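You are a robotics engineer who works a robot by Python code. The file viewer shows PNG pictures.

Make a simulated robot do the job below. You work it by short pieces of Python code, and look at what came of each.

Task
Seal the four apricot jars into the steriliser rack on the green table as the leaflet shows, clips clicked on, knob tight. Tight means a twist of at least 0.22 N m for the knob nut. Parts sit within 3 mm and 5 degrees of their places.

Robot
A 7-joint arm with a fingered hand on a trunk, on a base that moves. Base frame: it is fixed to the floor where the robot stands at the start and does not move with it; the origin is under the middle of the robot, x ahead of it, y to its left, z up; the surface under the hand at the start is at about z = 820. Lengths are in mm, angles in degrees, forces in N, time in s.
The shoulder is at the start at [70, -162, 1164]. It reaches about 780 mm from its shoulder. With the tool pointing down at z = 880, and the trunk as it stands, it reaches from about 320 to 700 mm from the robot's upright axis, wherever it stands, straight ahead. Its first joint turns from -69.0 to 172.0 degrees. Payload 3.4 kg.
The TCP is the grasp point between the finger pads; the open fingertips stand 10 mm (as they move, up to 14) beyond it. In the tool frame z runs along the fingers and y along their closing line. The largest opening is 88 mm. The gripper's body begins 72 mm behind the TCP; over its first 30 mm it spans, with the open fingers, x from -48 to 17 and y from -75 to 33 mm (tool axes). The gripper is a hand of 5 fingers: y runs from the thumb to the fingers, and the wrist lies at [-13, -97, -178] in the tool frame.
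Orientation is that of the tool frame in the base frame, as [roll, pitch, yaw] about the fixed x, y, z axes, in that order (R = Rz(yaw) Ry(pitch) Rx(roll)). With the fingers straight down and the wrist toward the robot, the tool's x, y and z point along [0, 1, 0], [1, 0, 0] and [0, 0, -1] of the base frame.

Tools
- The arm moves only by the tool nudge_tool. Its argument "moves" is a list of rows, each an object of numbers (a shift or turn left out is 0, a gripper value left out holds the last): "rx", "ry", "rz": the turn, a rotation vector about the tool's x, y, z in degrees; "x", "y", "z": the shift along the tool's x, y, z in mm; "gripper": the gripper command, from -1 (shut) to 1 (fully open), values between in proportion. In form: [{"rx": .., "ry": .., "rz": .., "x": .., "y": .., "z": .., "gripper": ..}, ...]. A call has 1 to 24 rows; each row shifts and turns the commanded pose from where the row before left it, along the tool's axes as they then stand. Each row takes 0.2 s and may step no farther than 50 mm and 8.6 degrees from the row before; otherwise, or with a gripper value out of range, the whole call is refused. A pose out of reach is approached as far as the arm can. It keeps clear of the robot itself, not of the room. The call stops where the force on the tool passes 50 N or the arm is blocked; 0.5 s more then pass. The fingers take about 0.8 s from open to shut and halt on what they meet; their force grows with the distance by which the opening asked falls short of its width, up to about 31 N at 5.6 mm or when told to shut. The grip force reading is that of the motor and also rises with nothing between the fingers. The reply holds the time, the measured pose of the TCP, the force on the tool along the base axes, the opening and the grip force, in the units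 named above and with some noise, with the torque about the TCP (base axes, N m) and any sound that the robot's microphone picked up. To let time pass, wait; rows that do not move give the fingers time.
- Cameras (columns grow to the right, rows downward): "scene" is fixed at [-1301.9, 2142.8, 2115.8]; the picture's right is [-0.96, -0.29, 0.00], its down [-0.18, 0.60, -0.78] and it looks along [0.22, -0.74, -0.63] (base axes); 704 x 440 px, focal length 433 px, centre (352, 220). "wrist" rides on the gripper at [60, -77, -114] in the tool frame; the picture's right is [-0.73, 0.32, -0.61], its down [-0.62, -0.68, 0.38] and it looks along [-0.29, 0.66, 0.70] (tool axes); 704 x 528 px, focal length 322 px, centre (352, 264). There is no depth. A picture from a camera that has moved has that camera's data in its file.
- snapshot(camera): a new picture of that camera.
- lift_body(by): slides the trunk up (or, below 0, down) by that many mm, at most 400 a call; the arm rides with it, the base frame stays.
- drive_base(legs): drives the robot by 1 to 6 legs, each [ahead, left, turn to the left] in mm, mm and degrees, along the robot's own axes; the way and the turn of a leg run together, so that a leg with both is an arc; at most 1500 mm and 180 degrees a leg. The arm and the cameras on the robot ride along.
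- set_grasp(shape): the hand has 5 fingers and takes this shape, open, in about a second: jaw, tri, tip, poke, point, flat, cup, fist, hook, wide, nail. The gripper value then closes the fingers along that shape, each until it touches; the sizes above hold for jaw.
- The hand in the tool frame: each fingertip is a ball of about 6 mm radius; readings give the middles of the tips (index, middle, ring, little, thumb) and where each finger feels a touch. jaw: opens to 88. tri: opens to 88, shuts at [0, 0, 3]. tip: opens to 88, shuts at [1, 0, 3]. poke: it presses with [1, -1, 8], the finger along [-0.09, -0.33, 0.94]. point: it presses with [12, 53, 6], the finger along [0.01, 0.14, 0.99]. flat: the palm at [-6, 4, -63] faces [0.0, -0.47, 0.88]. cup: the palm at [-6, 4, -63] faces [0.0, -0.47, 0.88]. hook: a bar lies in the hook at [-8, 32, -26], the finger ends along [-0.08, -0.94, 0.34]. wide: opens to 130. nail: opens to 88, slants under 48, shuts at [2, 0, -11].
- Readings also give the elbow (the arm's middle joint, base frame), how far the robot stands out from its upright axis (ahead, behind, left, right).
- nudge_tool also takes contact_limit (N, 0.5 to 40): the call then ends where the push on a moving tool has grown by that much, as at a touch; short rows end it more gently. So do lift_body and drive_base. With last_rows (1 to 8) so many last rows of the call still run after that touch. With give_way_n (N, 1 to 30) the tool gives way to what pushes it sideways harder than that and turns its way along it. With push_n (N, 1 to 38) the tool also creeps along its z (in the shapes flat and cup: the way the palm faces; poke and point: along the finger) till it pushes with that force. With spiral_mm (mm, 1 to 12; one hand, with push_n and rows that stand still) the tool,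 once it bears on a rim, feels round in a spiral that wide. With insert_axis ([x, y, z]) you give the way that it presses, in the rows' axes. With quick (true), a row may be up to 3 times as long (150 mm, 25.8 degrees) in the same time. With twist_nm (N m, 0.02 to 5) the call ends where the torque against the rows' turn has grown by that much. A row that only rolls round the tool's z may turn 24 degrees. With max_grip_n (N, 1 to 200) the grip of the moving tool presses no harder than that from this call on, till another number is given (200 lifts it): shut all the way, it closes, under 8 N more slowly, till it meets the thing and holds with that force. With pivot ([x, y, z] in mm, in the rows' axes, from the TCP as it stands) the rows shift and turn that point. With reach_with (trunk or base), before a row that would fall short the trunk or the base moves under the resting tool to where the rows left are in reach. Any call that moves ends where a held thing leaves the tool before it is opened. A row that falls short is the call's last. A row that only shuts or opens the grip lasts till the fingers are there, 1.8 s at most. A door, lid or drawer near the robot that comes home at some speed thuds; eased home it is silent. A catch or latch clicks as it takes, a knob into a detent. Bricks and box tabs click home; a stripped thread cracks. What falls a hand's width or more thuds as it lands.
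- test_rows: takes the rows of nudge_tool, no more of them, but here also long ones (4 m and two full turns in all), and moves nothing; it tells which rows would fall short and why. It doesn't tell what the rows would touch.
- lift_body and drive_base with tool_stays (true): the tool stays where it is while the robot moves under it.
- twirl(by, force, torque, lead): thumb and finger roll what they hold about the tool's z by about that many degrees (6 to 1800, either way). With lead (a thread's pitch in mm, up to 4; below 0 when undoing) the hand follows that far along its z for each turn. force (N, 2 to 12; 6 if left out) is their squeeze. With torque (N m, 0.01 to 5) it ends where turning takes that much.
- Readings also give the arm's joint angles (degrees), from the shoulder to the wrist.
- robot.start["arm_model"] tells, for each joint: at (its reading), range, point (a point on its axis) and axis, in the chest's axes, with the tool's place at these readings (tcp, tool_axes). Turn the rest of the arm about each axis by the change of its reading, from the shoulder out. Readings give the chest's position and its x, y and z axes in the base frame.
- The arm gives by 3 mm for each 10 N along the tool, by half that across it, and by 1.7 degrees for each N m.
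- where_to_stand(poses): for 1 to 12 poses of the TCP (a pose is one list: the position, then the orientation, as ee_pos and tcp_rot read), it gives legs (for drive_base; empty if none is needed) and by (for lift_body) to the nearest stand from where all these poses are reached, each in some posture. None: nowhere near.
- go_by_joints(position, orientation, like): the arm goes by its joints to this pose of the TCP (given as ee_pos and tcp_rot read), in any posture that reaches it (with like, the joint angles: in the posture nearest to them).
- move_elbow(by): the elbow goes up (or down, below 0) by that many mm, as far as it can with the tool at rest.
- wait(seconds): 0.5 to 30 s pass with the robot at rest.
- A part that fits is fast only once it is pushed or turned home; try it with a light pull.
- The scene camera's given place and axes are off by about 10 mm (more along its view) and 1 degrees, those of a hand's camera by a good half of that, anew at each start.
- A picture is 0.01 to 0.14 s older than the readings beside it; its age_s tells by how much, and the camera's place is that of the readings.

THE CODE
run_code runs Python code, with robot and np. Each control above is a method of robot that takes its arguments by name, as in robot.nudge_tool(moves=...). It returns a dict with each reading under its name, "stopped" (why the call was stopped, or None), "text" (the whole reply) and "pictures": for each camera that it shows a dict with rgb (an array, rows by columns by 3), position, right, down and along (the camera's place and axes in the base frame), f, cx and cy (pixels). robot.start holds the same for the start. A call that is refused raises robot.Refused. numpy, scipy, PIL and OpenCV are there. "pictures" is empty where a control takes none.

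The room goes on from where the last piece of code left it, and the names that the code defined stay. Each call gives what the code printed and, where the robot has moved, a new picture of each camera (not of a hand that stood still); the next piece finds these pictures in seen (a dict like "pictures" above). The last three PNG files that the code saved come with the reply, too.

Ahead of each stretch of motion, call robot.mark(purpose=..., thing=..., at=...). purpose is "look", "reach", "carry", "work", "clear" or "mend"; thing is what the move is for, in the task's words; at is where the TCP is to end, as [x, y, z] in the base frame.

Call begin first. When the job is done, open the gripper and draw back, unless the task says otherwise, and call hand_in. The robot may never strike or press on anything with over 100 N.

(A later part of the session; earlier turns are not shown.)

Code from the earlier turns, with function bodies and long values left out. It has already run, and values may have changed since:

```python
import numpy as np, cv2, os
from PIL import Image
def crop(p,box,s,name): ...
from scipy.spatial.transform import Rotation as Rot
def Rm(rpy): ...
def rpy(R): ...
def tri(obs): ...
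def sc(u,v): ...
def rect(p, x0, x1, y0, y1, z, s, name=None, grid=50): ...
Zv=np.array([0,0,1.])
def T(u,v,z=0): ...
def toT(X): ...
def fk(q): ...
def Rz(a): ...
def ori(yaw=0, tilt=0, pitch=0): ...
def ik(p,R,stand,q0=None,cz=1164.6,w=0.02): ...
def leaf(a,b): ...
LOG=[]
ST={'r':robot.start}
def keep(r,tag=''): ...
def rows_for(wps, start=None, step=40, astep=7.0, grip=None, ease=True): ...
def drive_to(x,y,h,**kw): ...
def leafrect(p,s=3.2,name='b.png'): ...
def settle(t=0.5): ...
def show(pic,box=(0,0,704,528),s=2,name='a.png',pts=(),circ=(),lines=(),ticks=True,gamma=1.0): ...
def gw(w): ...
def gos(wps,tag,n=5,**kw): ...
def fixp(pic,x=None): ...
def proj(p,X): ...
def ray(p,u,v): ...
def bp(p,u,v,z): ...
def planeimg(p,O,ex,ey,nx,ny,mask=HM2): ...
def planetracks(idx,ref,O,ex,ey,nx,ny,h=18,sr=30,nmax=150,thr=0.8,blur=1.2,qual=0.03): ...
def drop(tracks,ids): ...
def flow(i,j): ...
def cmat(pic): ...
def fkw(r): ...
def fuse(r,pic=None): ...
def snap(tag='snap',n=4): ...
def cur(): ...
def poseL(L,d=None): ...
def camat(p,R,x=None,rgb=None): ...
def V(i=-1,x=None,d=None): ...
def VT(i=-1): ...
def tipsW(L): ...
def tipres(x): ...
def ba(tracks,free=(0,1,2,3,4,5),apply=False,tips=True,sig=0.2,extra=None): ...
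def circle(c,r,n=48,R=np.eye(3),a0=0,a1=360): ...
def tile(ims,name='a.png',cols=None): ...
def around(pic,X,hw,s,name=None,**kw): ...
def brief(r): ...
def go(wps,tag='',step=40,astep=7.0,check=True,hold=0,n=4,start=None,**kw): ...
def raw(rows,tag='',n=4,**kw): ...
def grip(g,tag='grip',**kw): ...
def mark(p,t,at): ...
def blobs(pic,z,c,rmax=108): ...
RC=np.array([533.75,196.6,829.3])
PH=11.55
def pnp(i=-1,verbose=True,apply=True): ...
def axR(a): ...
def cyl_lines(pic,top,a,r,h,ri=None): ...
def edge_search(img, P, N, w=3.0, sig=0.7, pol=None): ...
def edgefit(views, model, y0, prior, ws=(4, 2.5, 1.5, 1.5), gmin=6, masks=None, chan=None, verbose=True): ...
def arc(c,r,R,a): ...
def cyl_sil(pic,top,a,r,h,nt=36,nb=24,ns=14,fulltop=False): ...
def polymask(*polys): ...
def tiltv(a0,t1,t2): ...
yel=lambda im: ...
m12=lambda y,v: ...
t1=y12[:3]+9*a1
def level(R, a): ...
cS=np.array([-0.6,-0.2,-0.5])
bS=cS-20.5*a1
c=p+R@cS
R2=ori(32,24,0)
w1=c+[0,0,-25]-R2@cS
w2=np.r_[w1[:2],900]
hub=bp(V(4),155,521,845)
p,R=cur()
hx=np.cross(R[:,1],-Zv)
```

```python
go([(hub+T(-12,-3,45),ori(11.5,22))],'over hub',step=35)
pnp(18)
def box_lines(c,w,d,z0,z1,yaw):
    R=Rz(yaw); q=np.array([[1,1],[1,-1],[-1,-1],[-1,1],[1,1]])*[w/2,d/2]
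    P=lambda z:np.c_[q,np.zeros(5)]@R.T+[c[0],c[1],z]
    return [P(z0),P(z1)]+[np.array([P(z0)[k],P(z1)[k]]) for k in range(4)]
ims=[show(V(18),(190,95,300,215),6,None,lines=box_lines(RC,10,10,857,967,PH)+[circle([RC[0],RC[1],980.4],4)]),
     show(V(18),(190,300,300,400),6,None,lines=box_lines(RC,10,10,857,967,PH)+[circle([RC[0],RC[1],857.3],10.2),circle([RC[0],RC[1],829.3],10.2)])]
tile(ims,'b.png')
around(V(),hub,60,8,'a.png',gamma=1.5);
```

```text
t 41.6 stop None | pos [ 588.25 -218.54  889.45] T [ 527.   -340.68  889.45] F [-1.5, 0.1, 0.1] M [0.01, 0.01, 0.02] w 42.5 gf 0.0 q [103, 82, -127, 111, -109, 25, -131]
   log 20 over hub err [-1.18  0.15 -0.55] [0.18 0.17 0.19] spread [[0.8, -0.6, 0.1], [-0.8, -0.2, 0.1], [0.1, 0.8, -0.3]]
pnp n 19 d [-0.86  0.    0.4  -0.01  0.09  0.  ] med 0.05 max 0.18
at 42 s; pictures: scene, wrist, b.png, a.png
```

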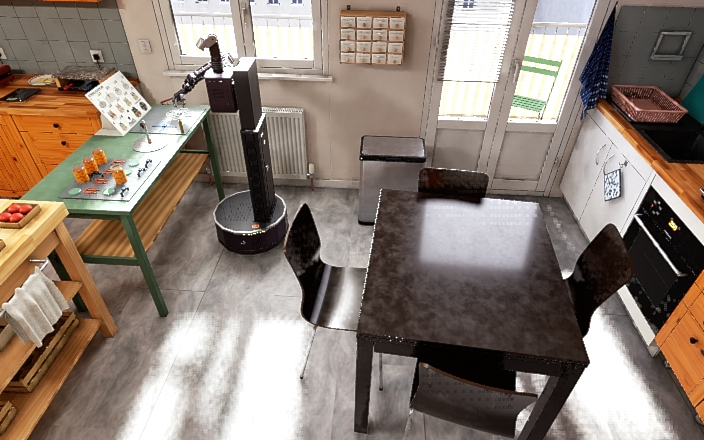

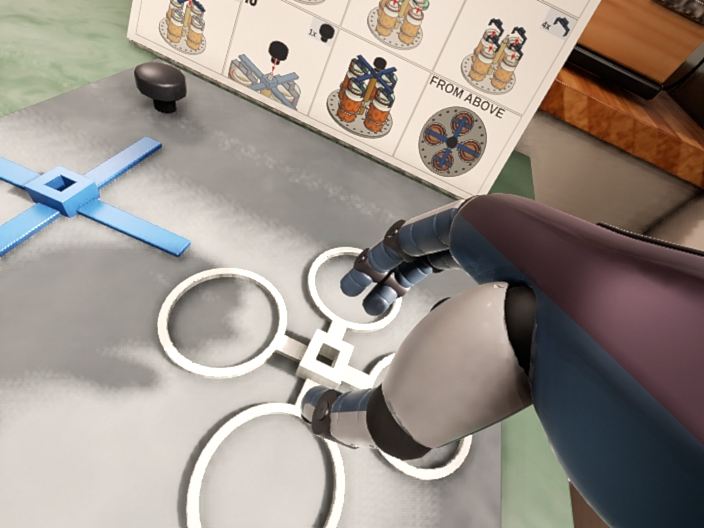

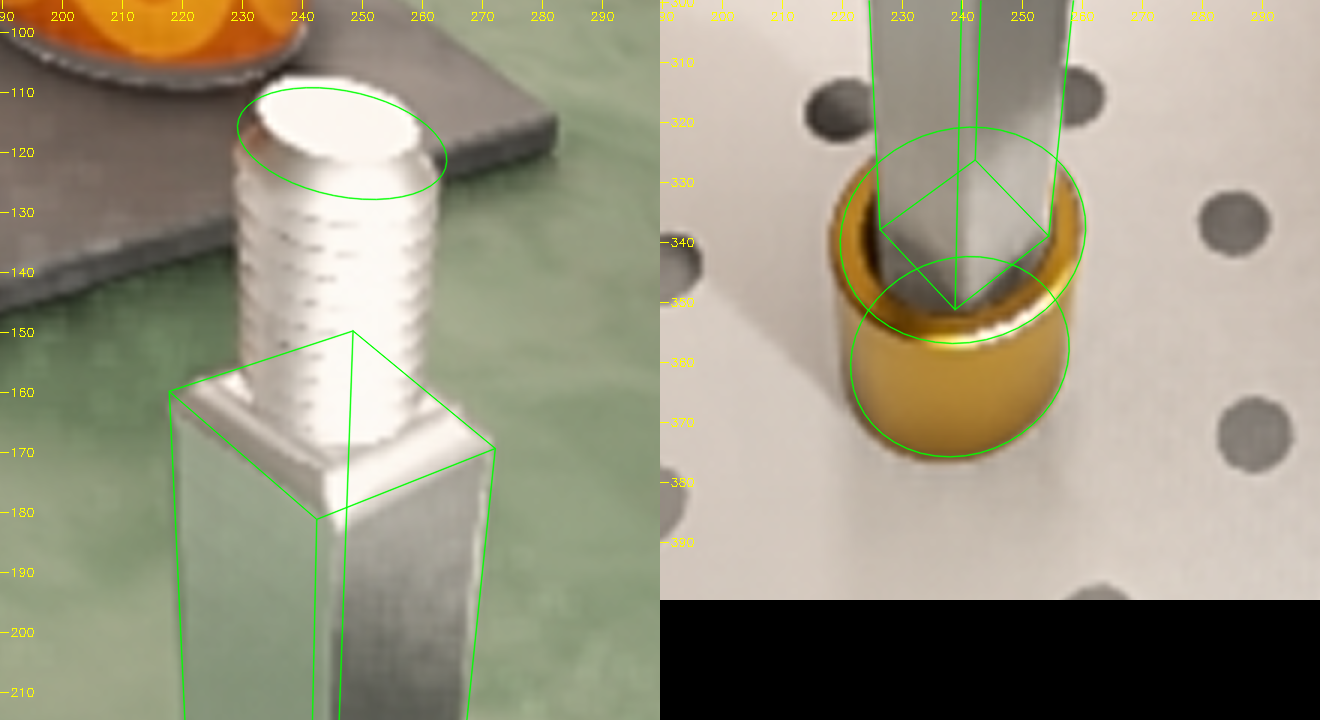

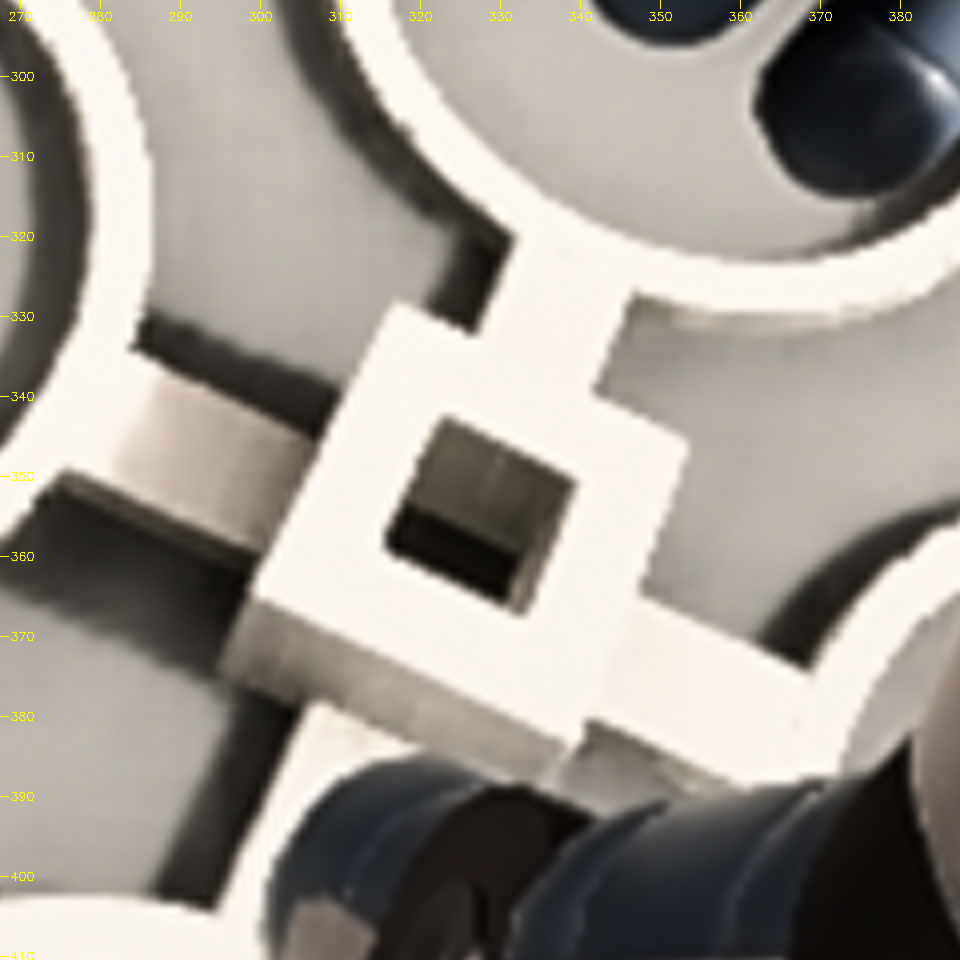

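```python
for a,b in [((317,328),(147.5,501.5)),((353.5,345.7),(178.5,509)),((323,342.3),(151.3,513.5)),((339.7,350.7),(165.5,517))]: print(tri([(V(20),*a),(V(4),*b)]))
def rings_model(y,v):
    cx,cy,z,yaw,Rr_,ri,ro=y; X=[];Tg=[]
    for k in range(4):
        a=np.radians(yaw+90*k); c=np.array([cx+Rr_*np.cos(a),cy+Rr_*np.sin(a),z])
        for r in (ri,ro):
            x,t=arc(c,r,Rz(yaw+90*k),np.radians(np.linspace(-160,160,33))); X.append(x);Tg.append(t)
    return np.vstack(X),np.vstack(Tg)
HM3=cv2.dilate(polymask([(338,270),(380,225),(470,190),(704,220),(704,528),(600,528),(535,405),(410,465),(300,435),(298,390),(380,380),(420,310),(360,318)]),np.ones((5,5),np.uint8))
ims=[rect(V(i),490,710,-330,-100,834,3.2,None,20) for i in (20,19,4)]
tile(ims[:2],'a.png')
def azprof(i,z0,z1,c=RC,hw=10):
    v=V(i); d=(c-v['position'])[:2]; d/=np.linalg.norm(d); s=np.array([d[1],-d[0]])
    ss=np.arange(-hw,hw,0.05); zz=np.linspace(z1,z0,120); Sg,Z=np.meshgrid(ss,zz)
    X=np.stack([c[0]+Sg*s[0],c[1]+Sg*s[1],Z],-1); uv=proj(v,X).astype(np.float32)
    im=cv2.remap(v['rgb'],uv[...,0],uv[...,1],cv2.INTER_CUBIC)
    for k in range(-hw,hw): cv2.line(im,(int((k+hw)*20),0),(int((k+hw)*20),14 if k%5==0 else 6),(255,0,0),1)
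    D=np.linalg.norm((c-v['position'])[:2]); print(i,'az',np.degrees(np.arctan2(d[1],d[0])).round(1),'D',D.round(1))
    return im
tile([cv2.resize(azprof(i,*z),None,fx=2,fy=1.5) for i,z in ((18,(880,962)),(11,(880,962)),(12,(880,962)),(16,(900,955)),(15,(920,962)))],'b.png',1)
```

```text
(array([ 607.6 , -199.99,  845.79]), [array([0., 0.]), array([-0., -0.])])
(array([ 612.95, -222.79,  844.6 ]), [array([0.1, 0.1]), array([-0. , -0.1])])
(array([ 603.  , -207.63,  845.22]), [array([0. , 0.1]), array([-0., -0.])])
(array([ 605.35, -217.91,  844.47]), [array([0., 0.]), array([-0., -0.])])
18 az 61.9 D 77.2
11 az 63.6 D 118.5
12 az 34.9 D 75.2
16 az 22.0 D 67.9
15 az 22.3 D 67.7
at 42 s; pictures: a.png, b.png
```

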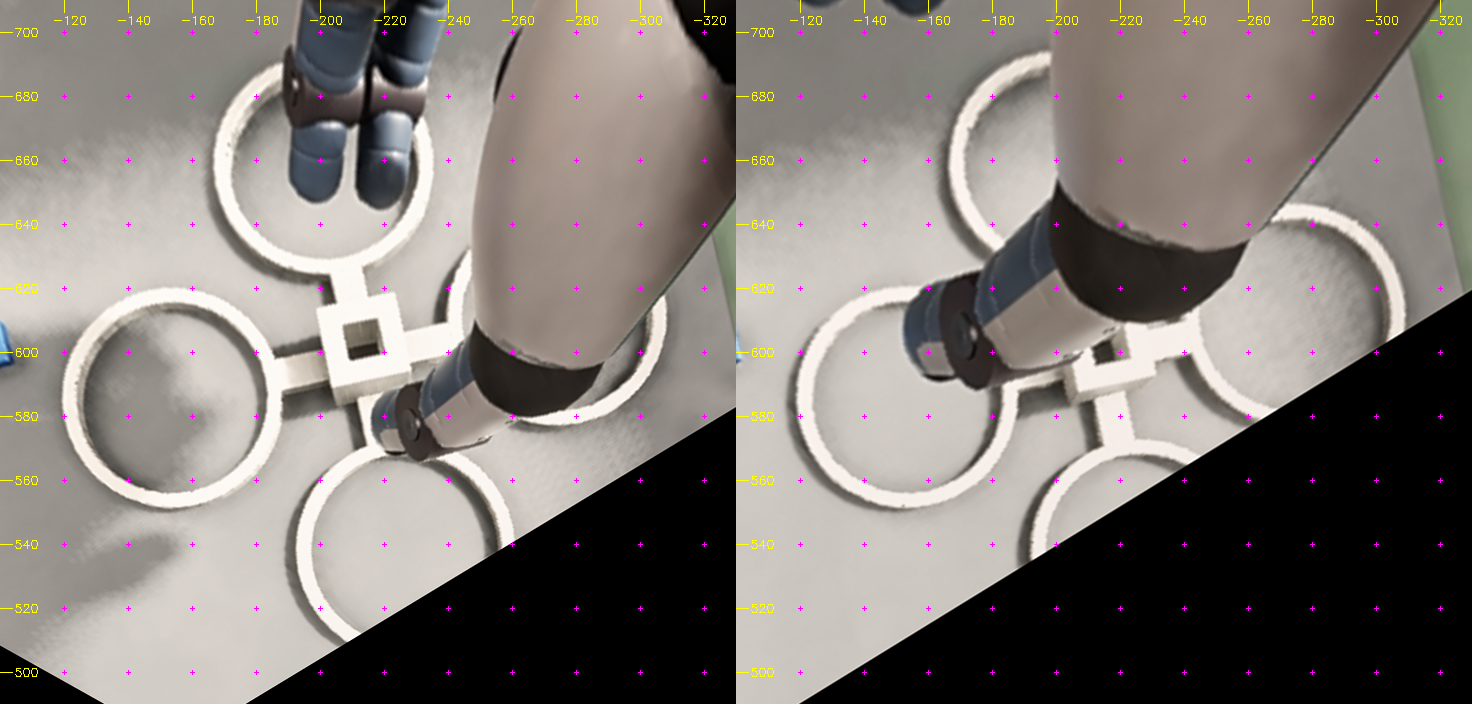

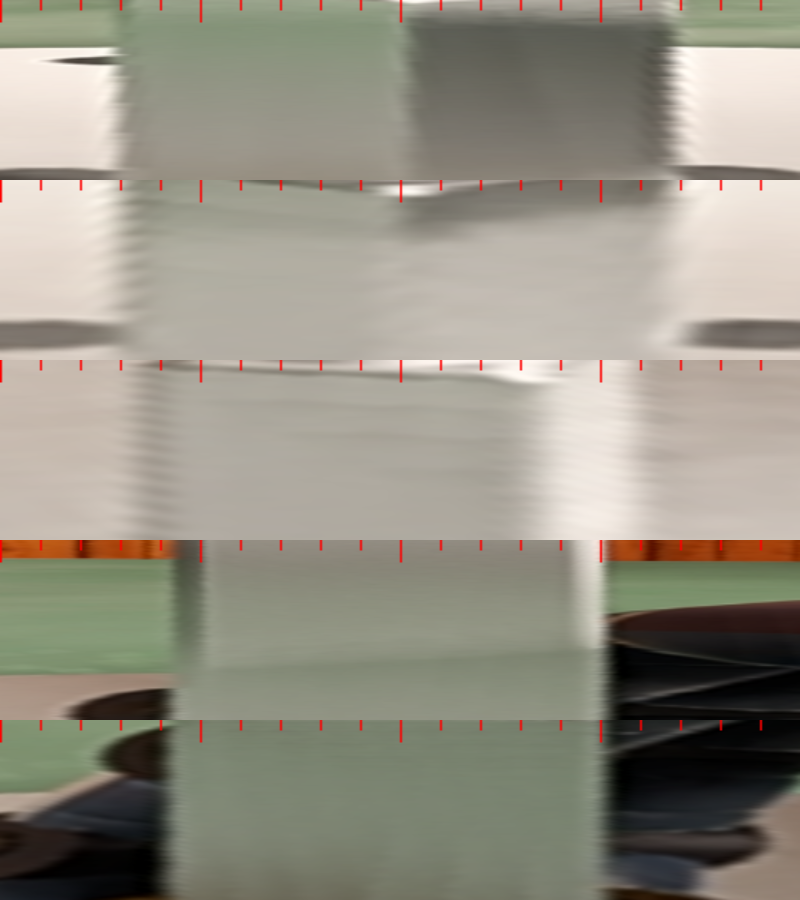

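```python
RY=19.05
gray=lambda im:im.mean(-1,keepdims=True)
yh=edgefit([V(20),V(19)],rings_model,[599,-213.8,834,12.3,62,30,34.3],[2,2,2,2,2,1,1],masks=[HM3,HM3],ws=(2.5,2,1.5,1.5))
hc=bp(V(20),np.array([317,353.5,338.5,299.3,323,339.7,333,315.7]),np.array([328,345.7,383.5,365,342.3,350.7,367.6,359]),845); print(hc,hc[:4].mean(0),hc[4:].mean(0))
mark('reach','ring holder',[599,-214,842])
r=robot.set_grasp(shape='tip'); ST['r']=r; snap('tip'); print(r['fingertips'],r['gripper_width'])
show(V(20),(140,230,490,528),4,'a.png',lines=[circle([yh[0]+yh[4]*np.cos(a),yh[1]+yh[4]*np.sin(a),yh[2]],r_) for a in np.radians(yh[3]+90*np.arange(4)) for r_ in yh[5:7]]+box_lines(yh,23.5,23.5,833,845,yh[3]));
```

```text
fit [599.14, -213.85, 833.09, 12.07, 61.93, 29.91, 34.49] sd [0.07, 0.03, 0.16, 0.02, 0.06, 0.03, 0.04] n 286 med 0.2
[[ 608.03 -199.88  845.  ]
 [ 612.78 -222.7   845.  ]
 [ 589.54 -227.17  845.  ]
 [ 584.69 -204.88  845.  ]
 [ 603.12 -207.58  845.  ]
 [ 605.09 -217.88  845.  ]
 [ 594.74 -220.12  845.  ]
 [ 592.74 -209.89  845.  ]] [ 598.76 -213.66  845.  ] [ 598.92 -213.87  845.  ]
[[0.1, 48.7, 2.3], [-8.0, -3.0, -36.0], [-20.6, -5.8, -45.6], [-30.4, -7.1, -51.8], [-0.3, -49.2, 1.1]] 81.8
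at 43 s; pictures: scene, wrist, a.png
```

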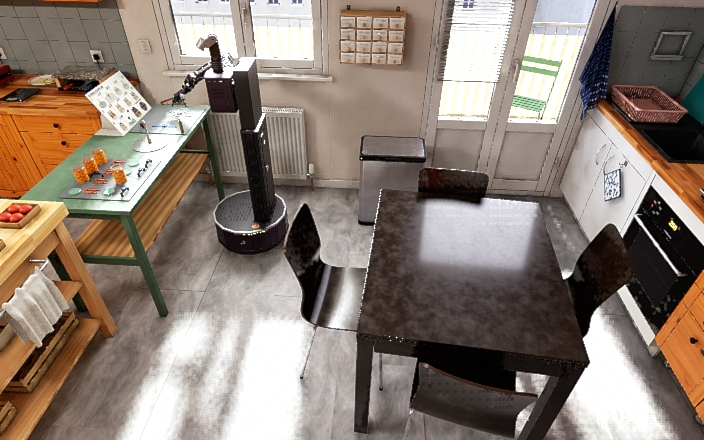

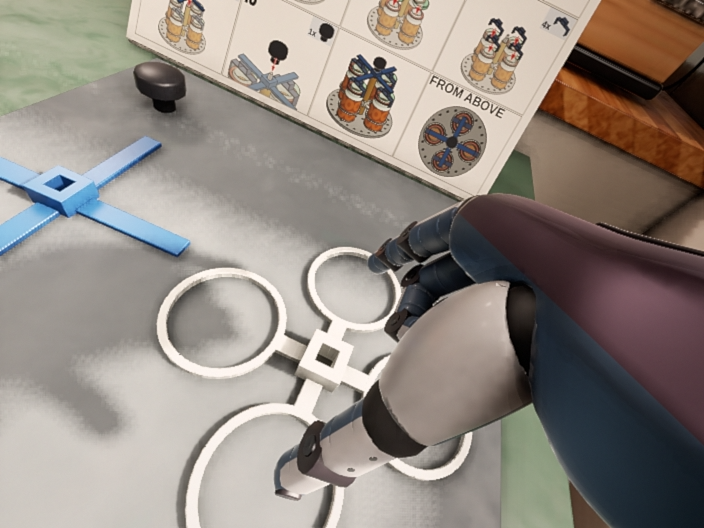

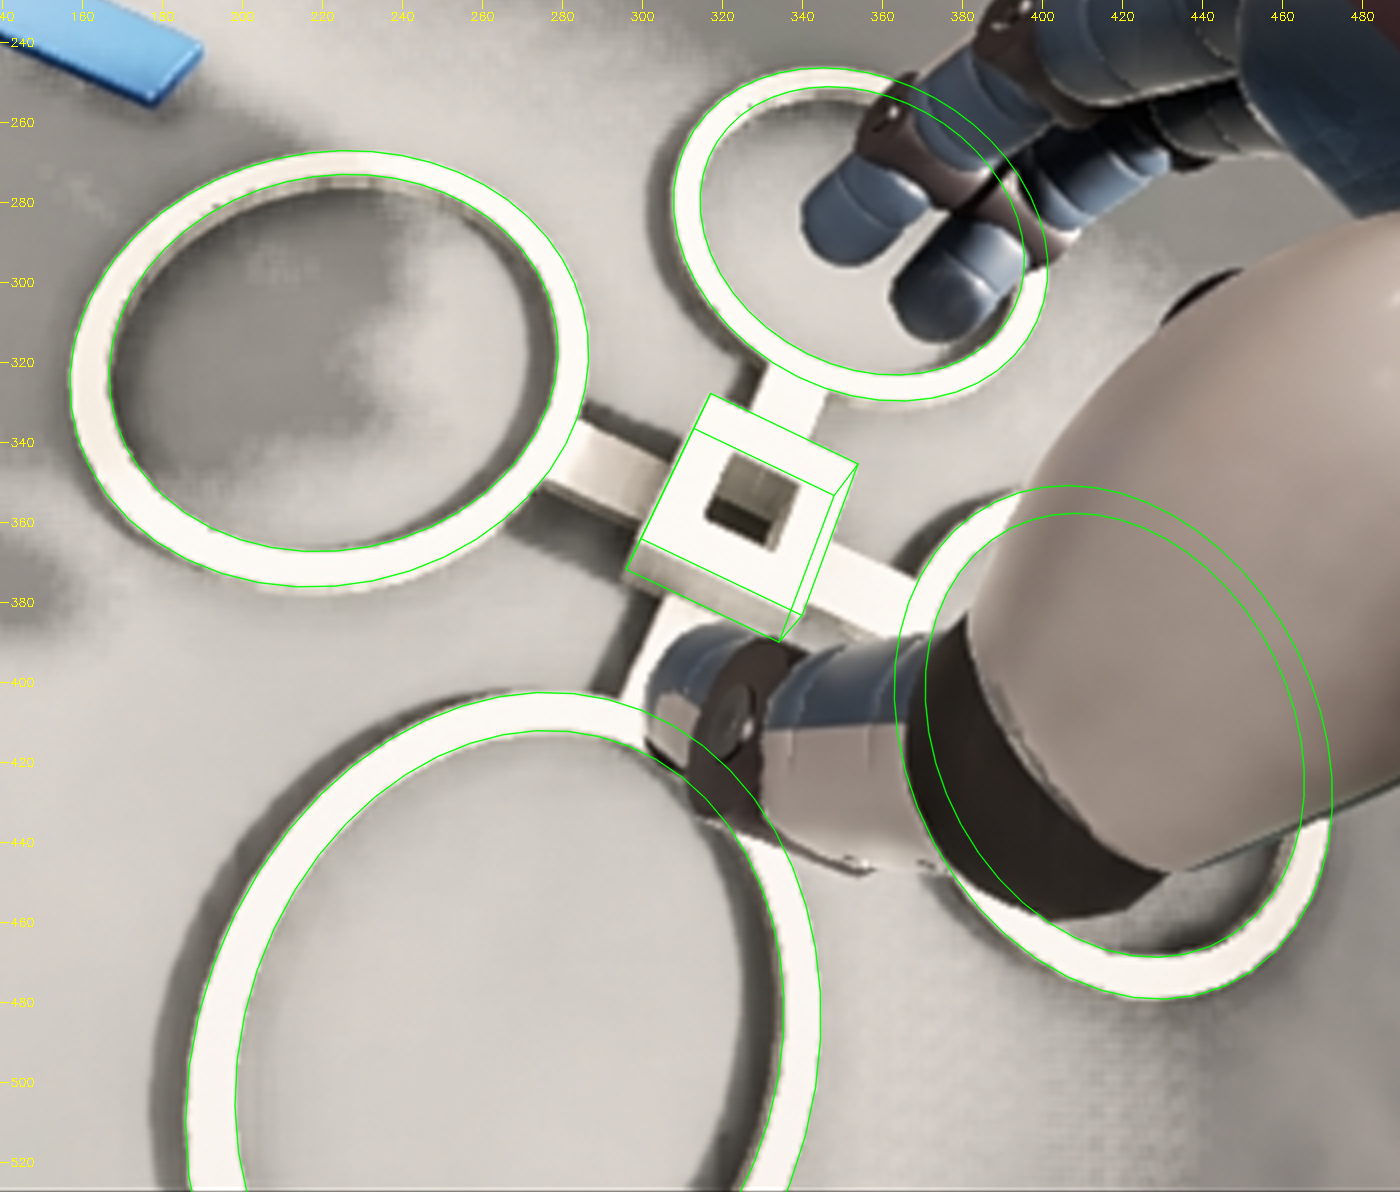

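```python
Rg=ori(12.07,24); hx=np.cross(Rg[:,1],-Zv); HC=np.array([599.1,-213.85,843.3]); pg=HC-1.8*hx
go([(pg+[0,0,22],Rg,gw(44)),(pg,Rg,None,8)],'at hub',step=10)
print(ST['r']['fingertips'])
yh2=edgefit([V()],rings_model,yh,[2,2,1.5,.5,.01,.01,.01],masks=[HM3],ws=(4,2.5,1.5,1.5))
p,R=cur(); print('tips rel hub',((tipsW(LOG[-1])[[0,4]]-[yh2[0],yh2[1],yh2[2]])@Rz(12.07)))
```

```text
t 46.1 stop None | pos [ 599.76 -215.92  844.16] T [ 538.81 -340.62  844.16] F [0.0, 0.2, 0.4] M [-0.02, 0.02, 0.02] w 44.8 gf 0.1 q [94, 76, -128, 103, -111, 14, -128]
    touch : [None, None, None, None, [-4.9, -32.3, 10.2]]
   log 22 at hub err [ 0.28 -0.31  0.86] [-0.04 -0.13 -0.26] spread [[0.6, -1.1, -0.2], [0.3, 0.0, 0.3], [-0.9, 1.0, -0.1]]
[[-0.1, 28.4, 2.4], [-8.4, -2.4, -38.3], [-20.6, -5.8, -45.6], [-31.5, -7.0, -51.0], [-0.2, -29.1, 3.0]]
fit [598.33, -213.37, 833.8, 12.06, 61.93, 29.92, 34.48] sd [0.03, 0.02, 0.05, 0.02, 0.01, 0.01, 0.01] n 152 med 0.2
tips rel hub [[ 29.27  -2.04   8.19]
 [-28.23  -1.62   7.48]]
at 46 s; pictures: scene, wrist
```

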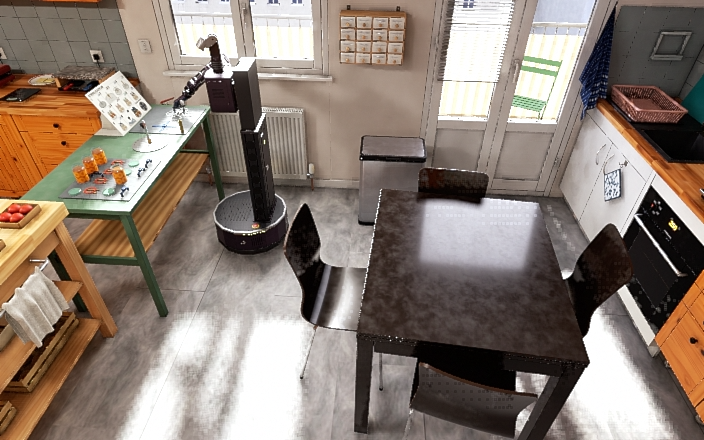

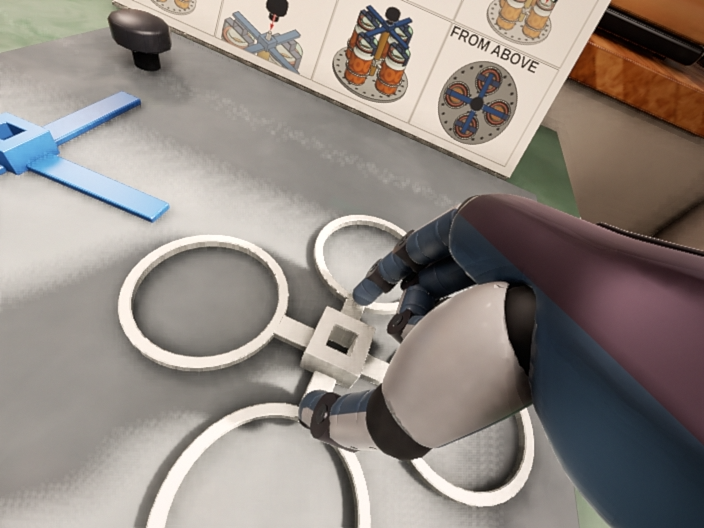

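```python
p,R=cur(); d=R.T@(1.2*hx-0.3*R[:,1]+[0,0,0.3])
r=raw([dict(x=float(d[0]),y=float(d[1]),z=float(d[2])),{'x':0.0},{'gripper':-1.0}],'grip hub',max_grip_n=12); print(r['fingertips'])
RING=np.array(yh[4:7])
def holder_model(Rb):
    def m(y,v):
        Rh=Rot.from_rotvec(y[3:6],degrees=True).as_matrix()@Rb; X,Tg=rings_model([0,0,0,0,*RING],v); return X@Rh.T+y[:3],Tg@Rh.T
    return m
def holder_lines(c,Rh): return [circle([RING[0]*np.cos(a),RING[0]*np.sin(a),0],r_)@Rh.T+c for a in np.radians(90*np.arange(4)) for r_ in RING[1:]]+[l@Rh.T+c for l in box_lines([0,0],23.5,23.5,0,11.9,0)+box_lines([0,0],10.6,10.6,11.9,11.9,0)]
p,R=cur(); Hc=R.T@(yh2[:3]-p); HR=R.T@Rz(yh2[3])
y=edgefit([VT()],holder_model(HR),[*Hc,0,0,0],[3,3,3,4,4,4],masks=[HM3],ws=(6,4,2.5,1.5,1.5)); Hc=y[:3]; HR=Rot.from_rotvec(y[3:],degrees=True).as_matrix()@HR
print(Hc,rpy(R@HR)); show(VT(),(100,200,560,528),3,'a.png',lines=holder_lines(Hc,HR));
```

```text
t 48.5 stop None | pos [ 599.43 -214.77  844.01] T [ 538.74 -339.42  844.01] F [0.5, 0.0, -0.5] M [0.01, 0.02, 0.02] w 18.7 gf 12.3 q [94, 76, -128, 104, -112, 14, -127]
    mean force : [-0.12, 0.04, 0.1]
    touch : [[0.4, 11.8, 2.8], None, None, None, [-0.3, -13.1, 1.9]]
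   log 23 grip hub
[[-0.1, 14.3, 3.8], [-7.2, -3.2, -45.0], [-21.3, -5.8, -51.3], [-30.4, -6.9, -56.1], [0.7, -16.7, 1.5]]
fit [-2.81, -1.05, 10.62, 0.11, 0.1, -0.54] sd [0.04, 0.03, 0.05, 0.06, 0.05, 0.03] n 152 med 0.19
[-2.81 -1.05 10.62] [ 0.1  -0.12 12.6 ]
at 48 s; pictures: scene, wrist, a.png
```

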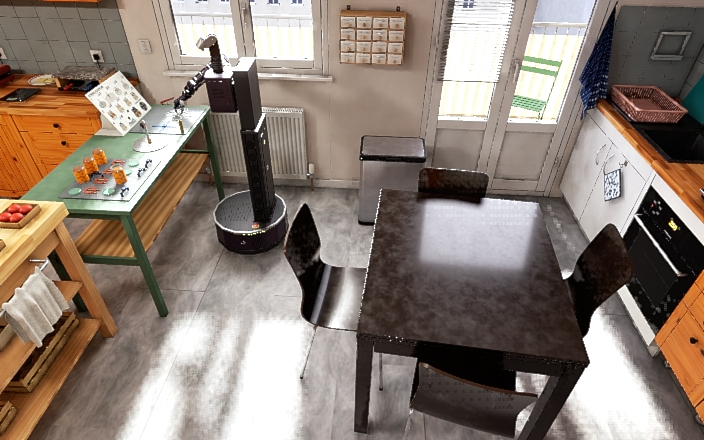

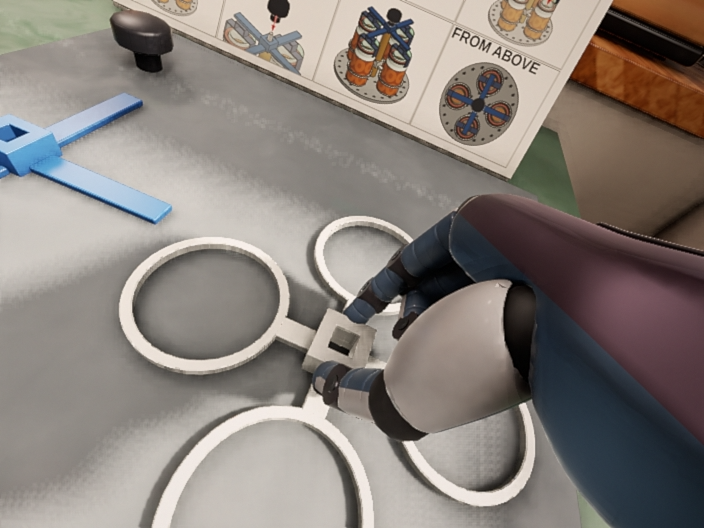

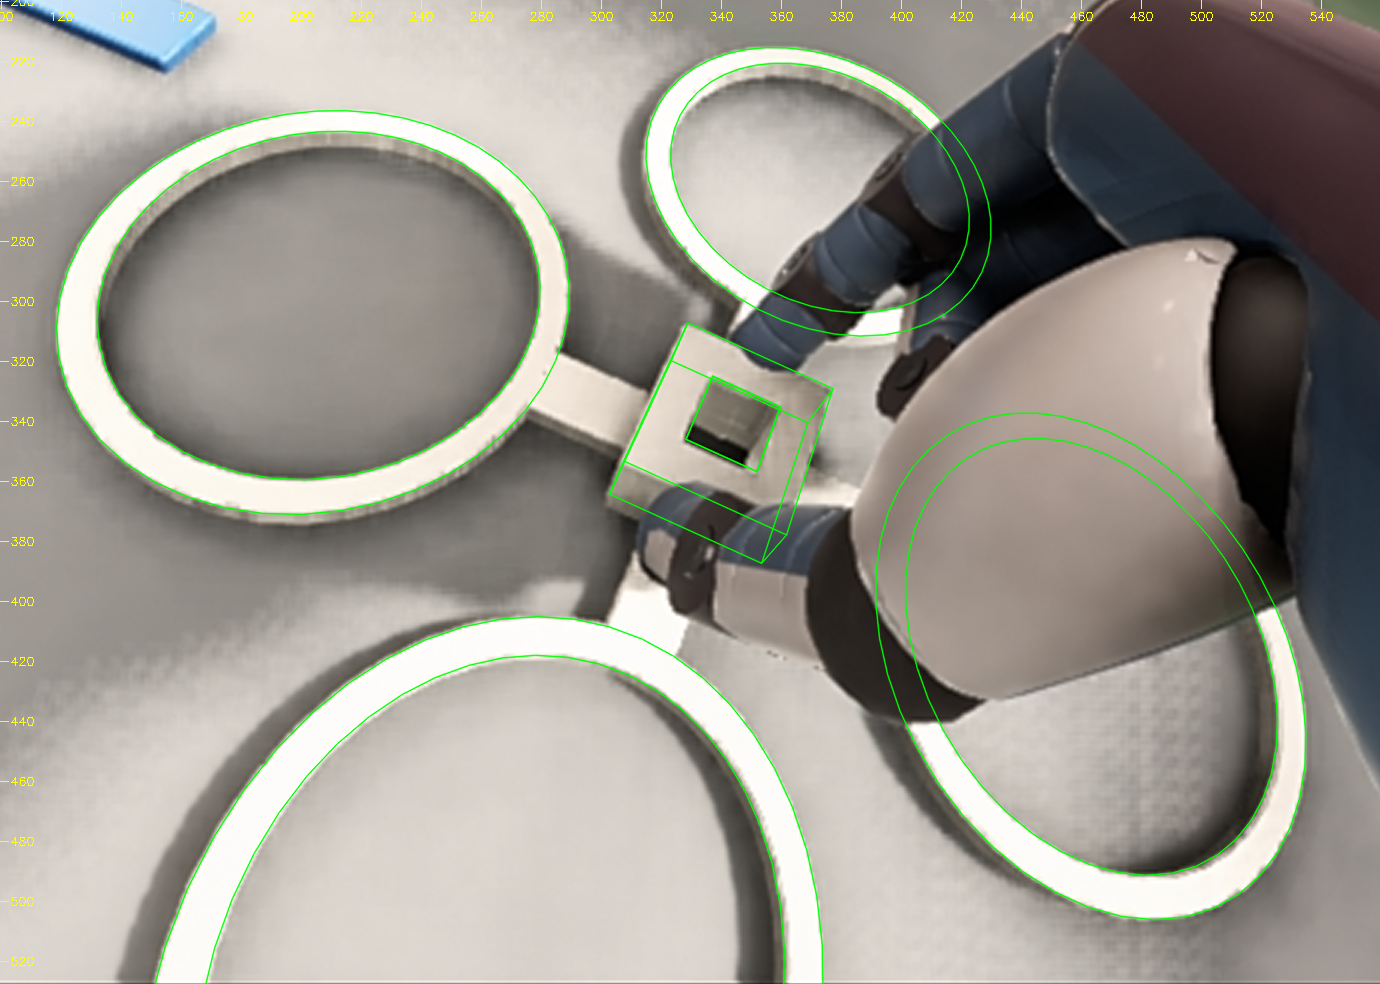

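```python
def place_pose(c_t,R_t,c_w,R_w):
    R=R_w@R_t.T; return np.array(c_w,float)-R@c_t,R
mark('carry','ring holder',[RC[0],RC[1],872])
p,R=cur(); p1,R1=place_pose(Hc,HR,[RC[0],RC[1],994],Rz(RY))
go([(p+[0,0,25],R,None,13),(T(548,-230,960),R),(T(560,-50,1018),R1),(p1+[0,0,8],R1),(p1,R1)],'holder over rod',step=38)
def fit_holder():
    global Hc,HR
    y=edgefit([VT()],holder_model(HR),[*Hc,0,0,0],[3,3,3,4,4,4],masks=[HM3],ws=(6,4,2.5,1.5,1.5)); Hc=y[:3]; HR=Rot.from_rotvec(y[3:],degrees=True).as_matrix()@HR
    p,R=cur(); print('holder',p+R@Hc-[RC[0],RC[1],0],rpy(R@HR))
pnp(); fit_holder(); show(VT(),(100,200,560,528),3,'a.png',lines=holder_lines(Hc,HR));
```

```text
t 52.2 stop None | pos [ 535.31  196.8  1002.56] T [ 565.22   76.27 1002.56] F [-1.0, -1.1, -2.7] M [0.03, -0.01, -0.01] w 18.7 gf 11.9 q [100, 17, -102, 103, -123, 58, -75]
    touch : [[0.2, 10.3, 2.6], None, None, None, [-0.1, -12.6, 2.2]]
   log 24 holder over rod err [ 0.03  1.5  -2.29] [-0.18  0.23  0.14] spread [[-0.1, 0.5, 1.5], [-0.1, -0.4, -0.2], [0.3, -0.1, -1.3]]
pnp n 11 d [ 0.04 -0.47  0.09  0.02 -0.   -0.03] med 0.05 max 0.14
fit [-3.16, -1.02, 10.83, -0.06, -0.31, 0.14] sd [0.04, 0.04, 0.07, 0.08, 0.06, 0.04] n 142 med 0.31
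holder [  0.12   0.78 991.46] [-0.39  0.26 19.01]
at 52 s; pictures: scene, wrist, a.png
```

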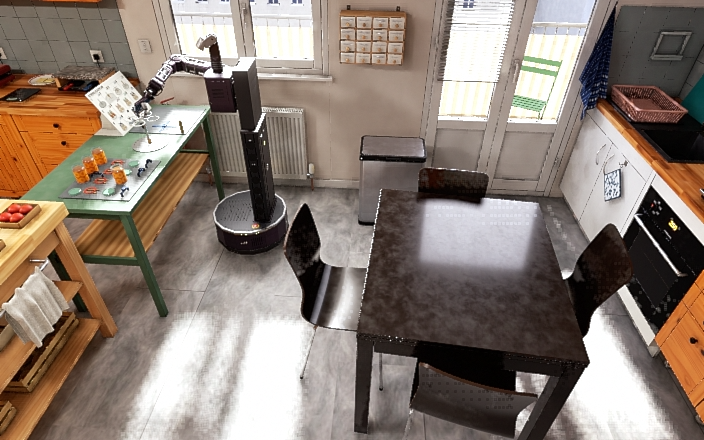

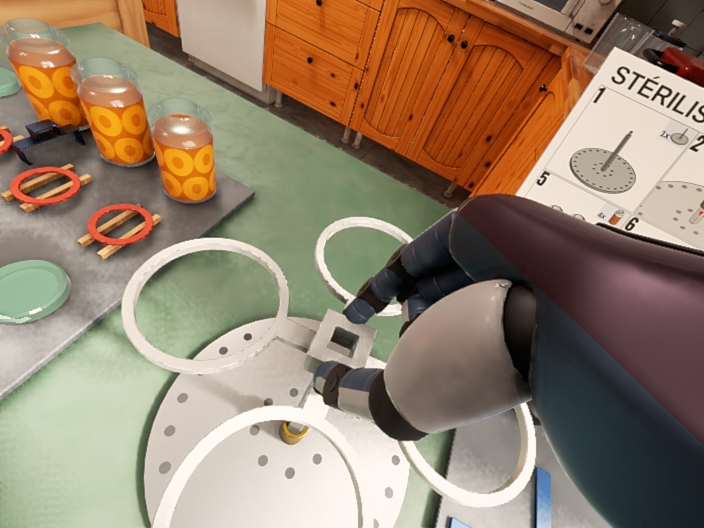

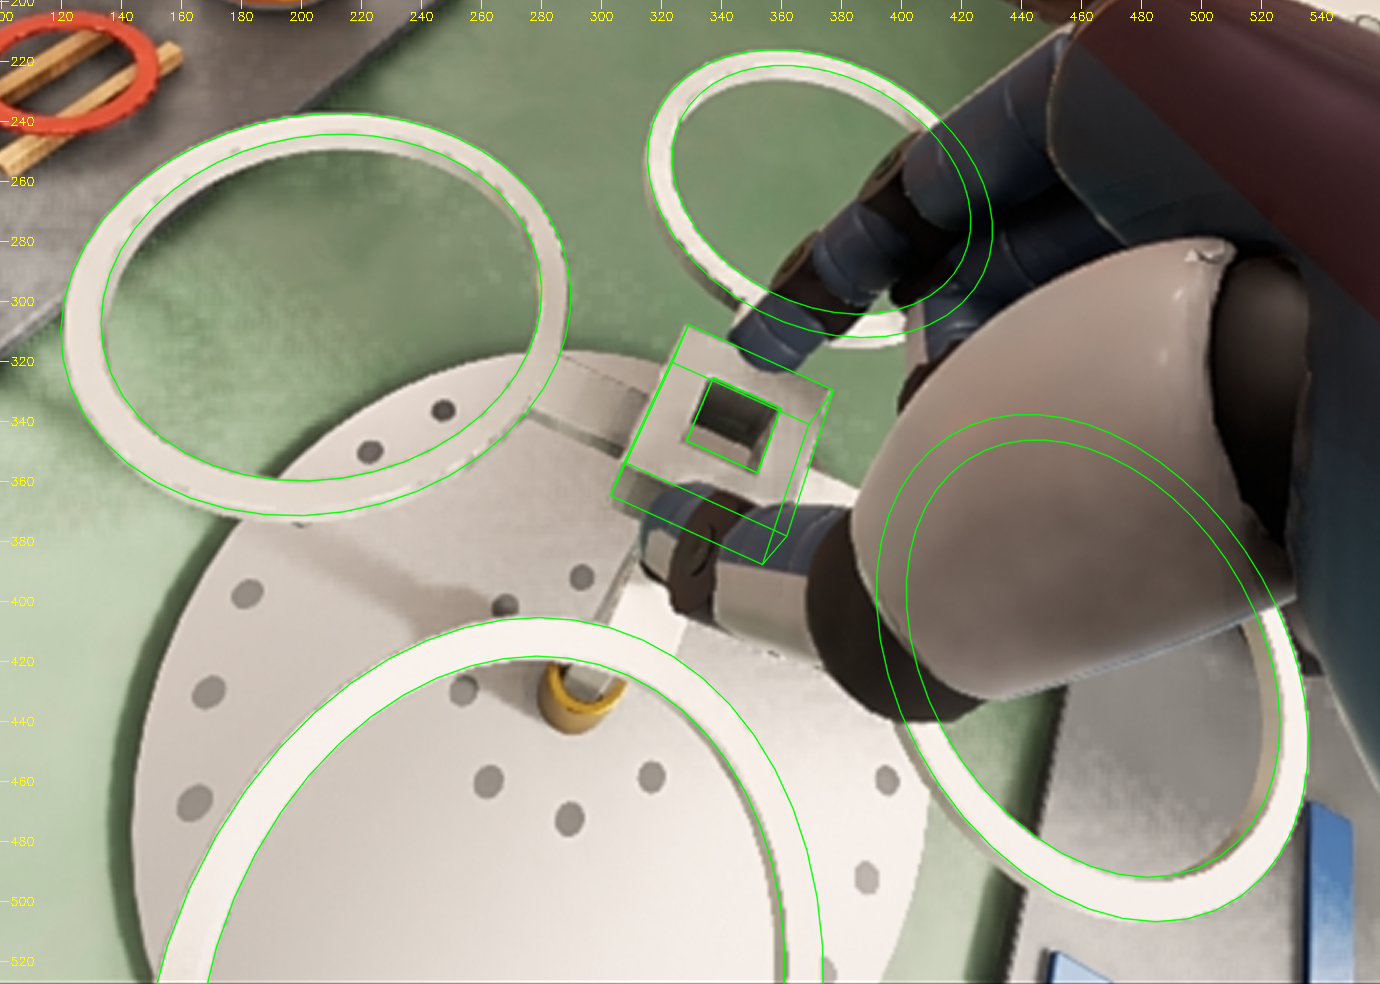

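```python
p,R=cur()
go([(p+[-0.3,-0.7,-4],R),(p+[-0.3,-0.7,-17],R)],'on stud',step=4,contact_limit=3,hold=1)
pnp(); fit_holder(); p,R=cur(); around(V(),p,50,8,'a.png',lines=[l@R.T+p for l in holder_lines(Hc,HR)]+[circle([RC[0],RC[1],981],3)]);
```

```text
t 54.4 stop None | pos [534.24 194.28 985.86] T [563.63  74.04 985.86] F [0.5, -0.3, -1.9] M [0.0, -0.03, -0.01] w 18.7 gf 11.8 q [98, 17, -103, 104, -126, 57, -74]
    touch : [[0.3, 10.5, 3.2], None, None, None, [1.6, -13.2, 1.5]]
   log 25 on stud err [-0.81 -1.35  0.21] [ 0.02 -0.06  0.04] spread [[1.3, -0.7, 0.2], [0.1, 0.1, -0.2], [-1.4, 0.6, -0.1]]
pnp n 11 d [-0.48  0.19 -0.18  0.02  0.03 -0.01] med 0.05 max 0.08
fit [-2.9, -1.1, 10.74, 0.12, -0.02, 1.17] sd [0.04, 0.04, 0.07, 0.08, 0.06, 0.04] n 137 med 0.34
holder [ -1.6   -0.91 974.69] [-0.39  0.81 18.02]
at 54 s; pictures: scene, wrist, a.png
```

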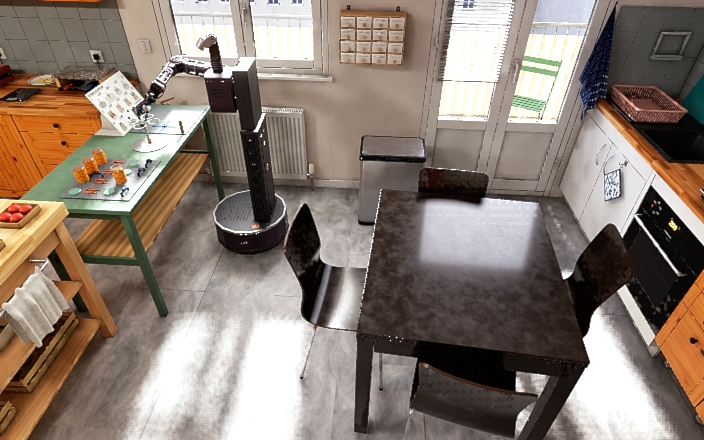

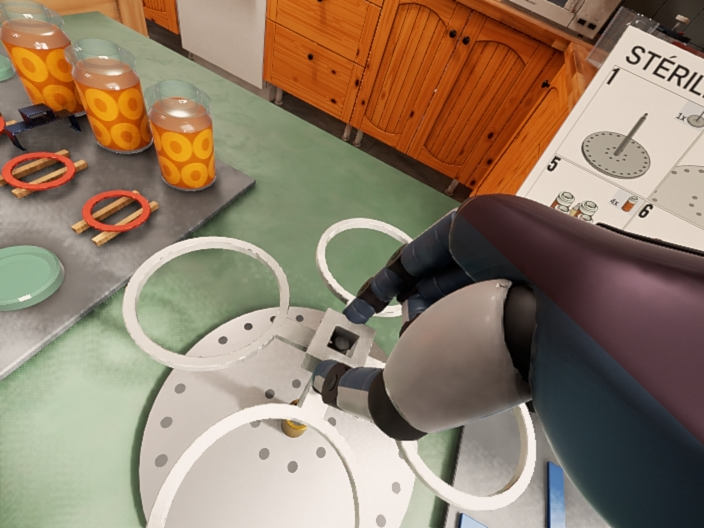

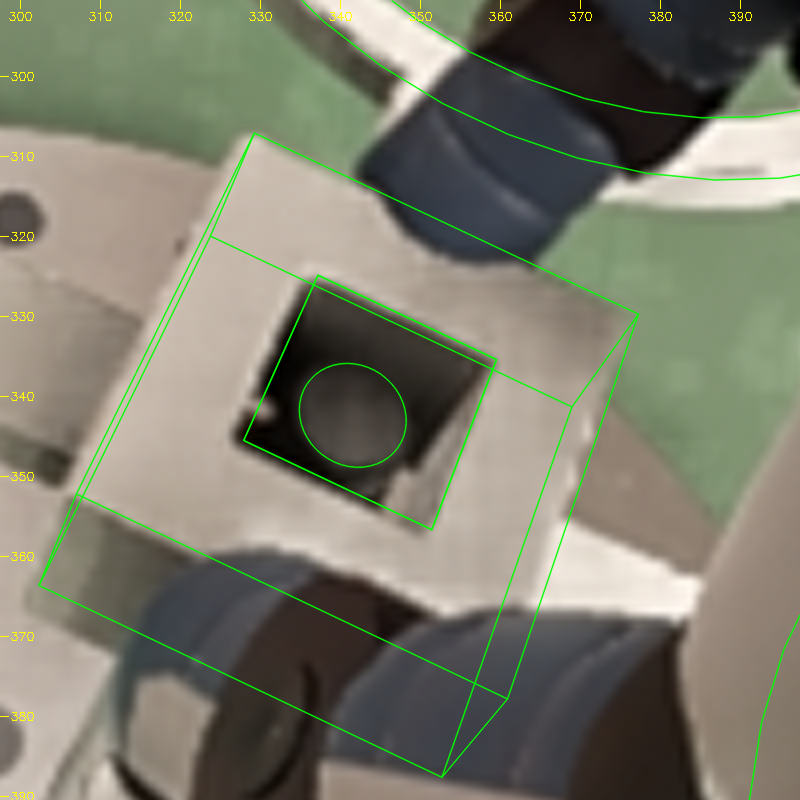

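```python
p,R=cur(); R1=Rz(0.7)@R
go([(p+[1.1,0.5,-1.5],R1),(p+[1.1,0.5,-8],R1,None,2.2),(p+[1.1,0.5,-24],R1,None,4)],'on square',step=4,contact_limit=4,hold=2)
pnp(); fit_holder(); p,R=cur(); around(V(),p,50,8,'a.png',lines=[l@R.T+p for l in holder_lines(Hc,HR)]+[circle([RC[0],RC[1],981],3)]);
```

```text
t 56.6 stop None | pos [536.41 194.8  962.12] T [565.85  74.08 962.12] F [-1.2, 0.6, -2.3] M [-0.01, 0.0, -0.02] w 18.6 gf 12.1 q [95, 17, -104, 103, -130, 56, -73]
    mean force : [-0.8, 0.15, -1.49]
    touch : [[0.1, 10.4, 2.9], None, None, None, [1.3, -12.9, 2.0]]
   log 26 on square err [ 1.55 -0.17  0.44] [ 0.08  0.13 -0.14] spread [[0.5, 0.1, -0.1], [-0.6, -0.3, 0.1], [0.1, 0.2, -0.0]]
pnp n 12 d [-0.5  -0.47  0.48 -0.01  0.03 -0.04] med 0.06 max 0.29
fit [-2.49, -1.39, 10.39, 0.01, 0.47, 0.56] sd [0.04, 0.04, 0.06, 0.08, 0.06, 0.04] n 133 med 0.32
holder [  0.16  -0.92 952.1 ] [ 0.18  1.17 18.04]
at 57 s; pictures: scene, wrist, a.png
```

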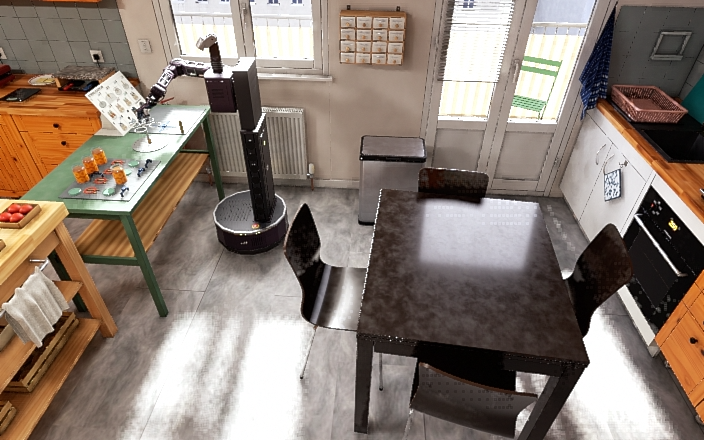

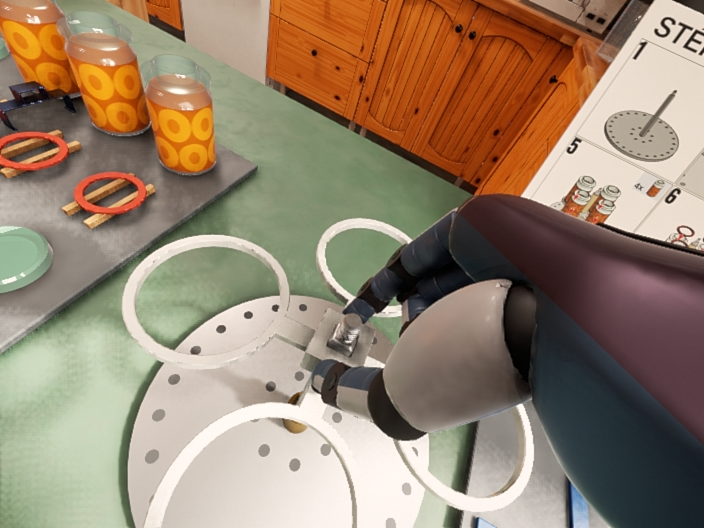

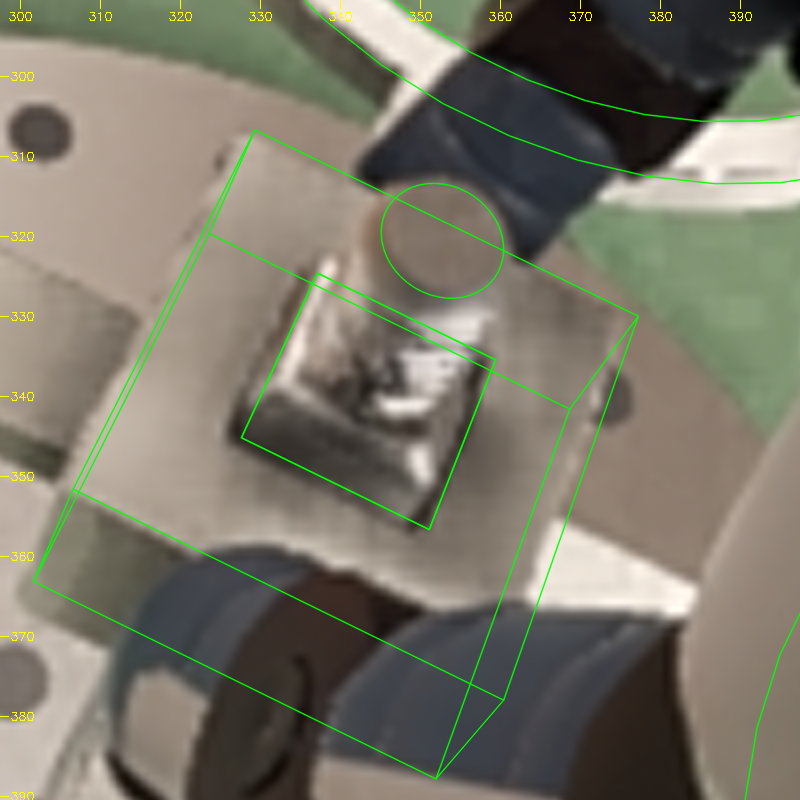

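```python
p,R=cur()
go([(p+[-0.6,0.3,-10],R),(p+[-0.8,0.3,-84],R,None,7),(p+[-0.8,0.3,-93],R,None,2.2)],'seat holder',step=5,contact_limit=5,hold=2)
pnp(); fit_holder()
```

```text
t 61.8 stop stopped in row 19: the force on the tool changed by as much as was asked; the commanded pose now lies on the row's line, as far along as the tool got | pos [534.65 195.94 874.08] T [564.39  75.57 874.08] F [0.4, 0.1, -0.5] M [0.01, -0.04, -0.02] w 18.7 gf 11.8 q [84, 15, -108, 98, -142, 52, -69]
    touch : [[0.4, 11.5, 2.9], None, None, None, [0.2, -13.3, 2.1]]
    stopped in row 19 : the force on the tool changed by as much as was asked; the commanded pose now lies on the row's line, as far along as the tool got
   log 27 seat holder err [-0.46  1.31  4.47] [-0.04 -0.07  0.  ] spread [[0.6, -0.9, -0.3], [0.6, 0.7, 0.7], [-1.3, 0.3, -0.4]]
pnp n 9 d [-0.28 -0.69  0.6   0.05 -0.02  0.  ] med 0.06 max 0.28
fit [-2.94, -0.75, 10.22, -0.11, -0.2, -1.36] sd [0.04, 0.04, 0.07, 0.08, 0.06, 0.04] n 140 med 0.33
holder [ -0.6   -0.24 864.14] [-0.03  0.44 19.23]
at 62 s; pictures: scene, wrist
```

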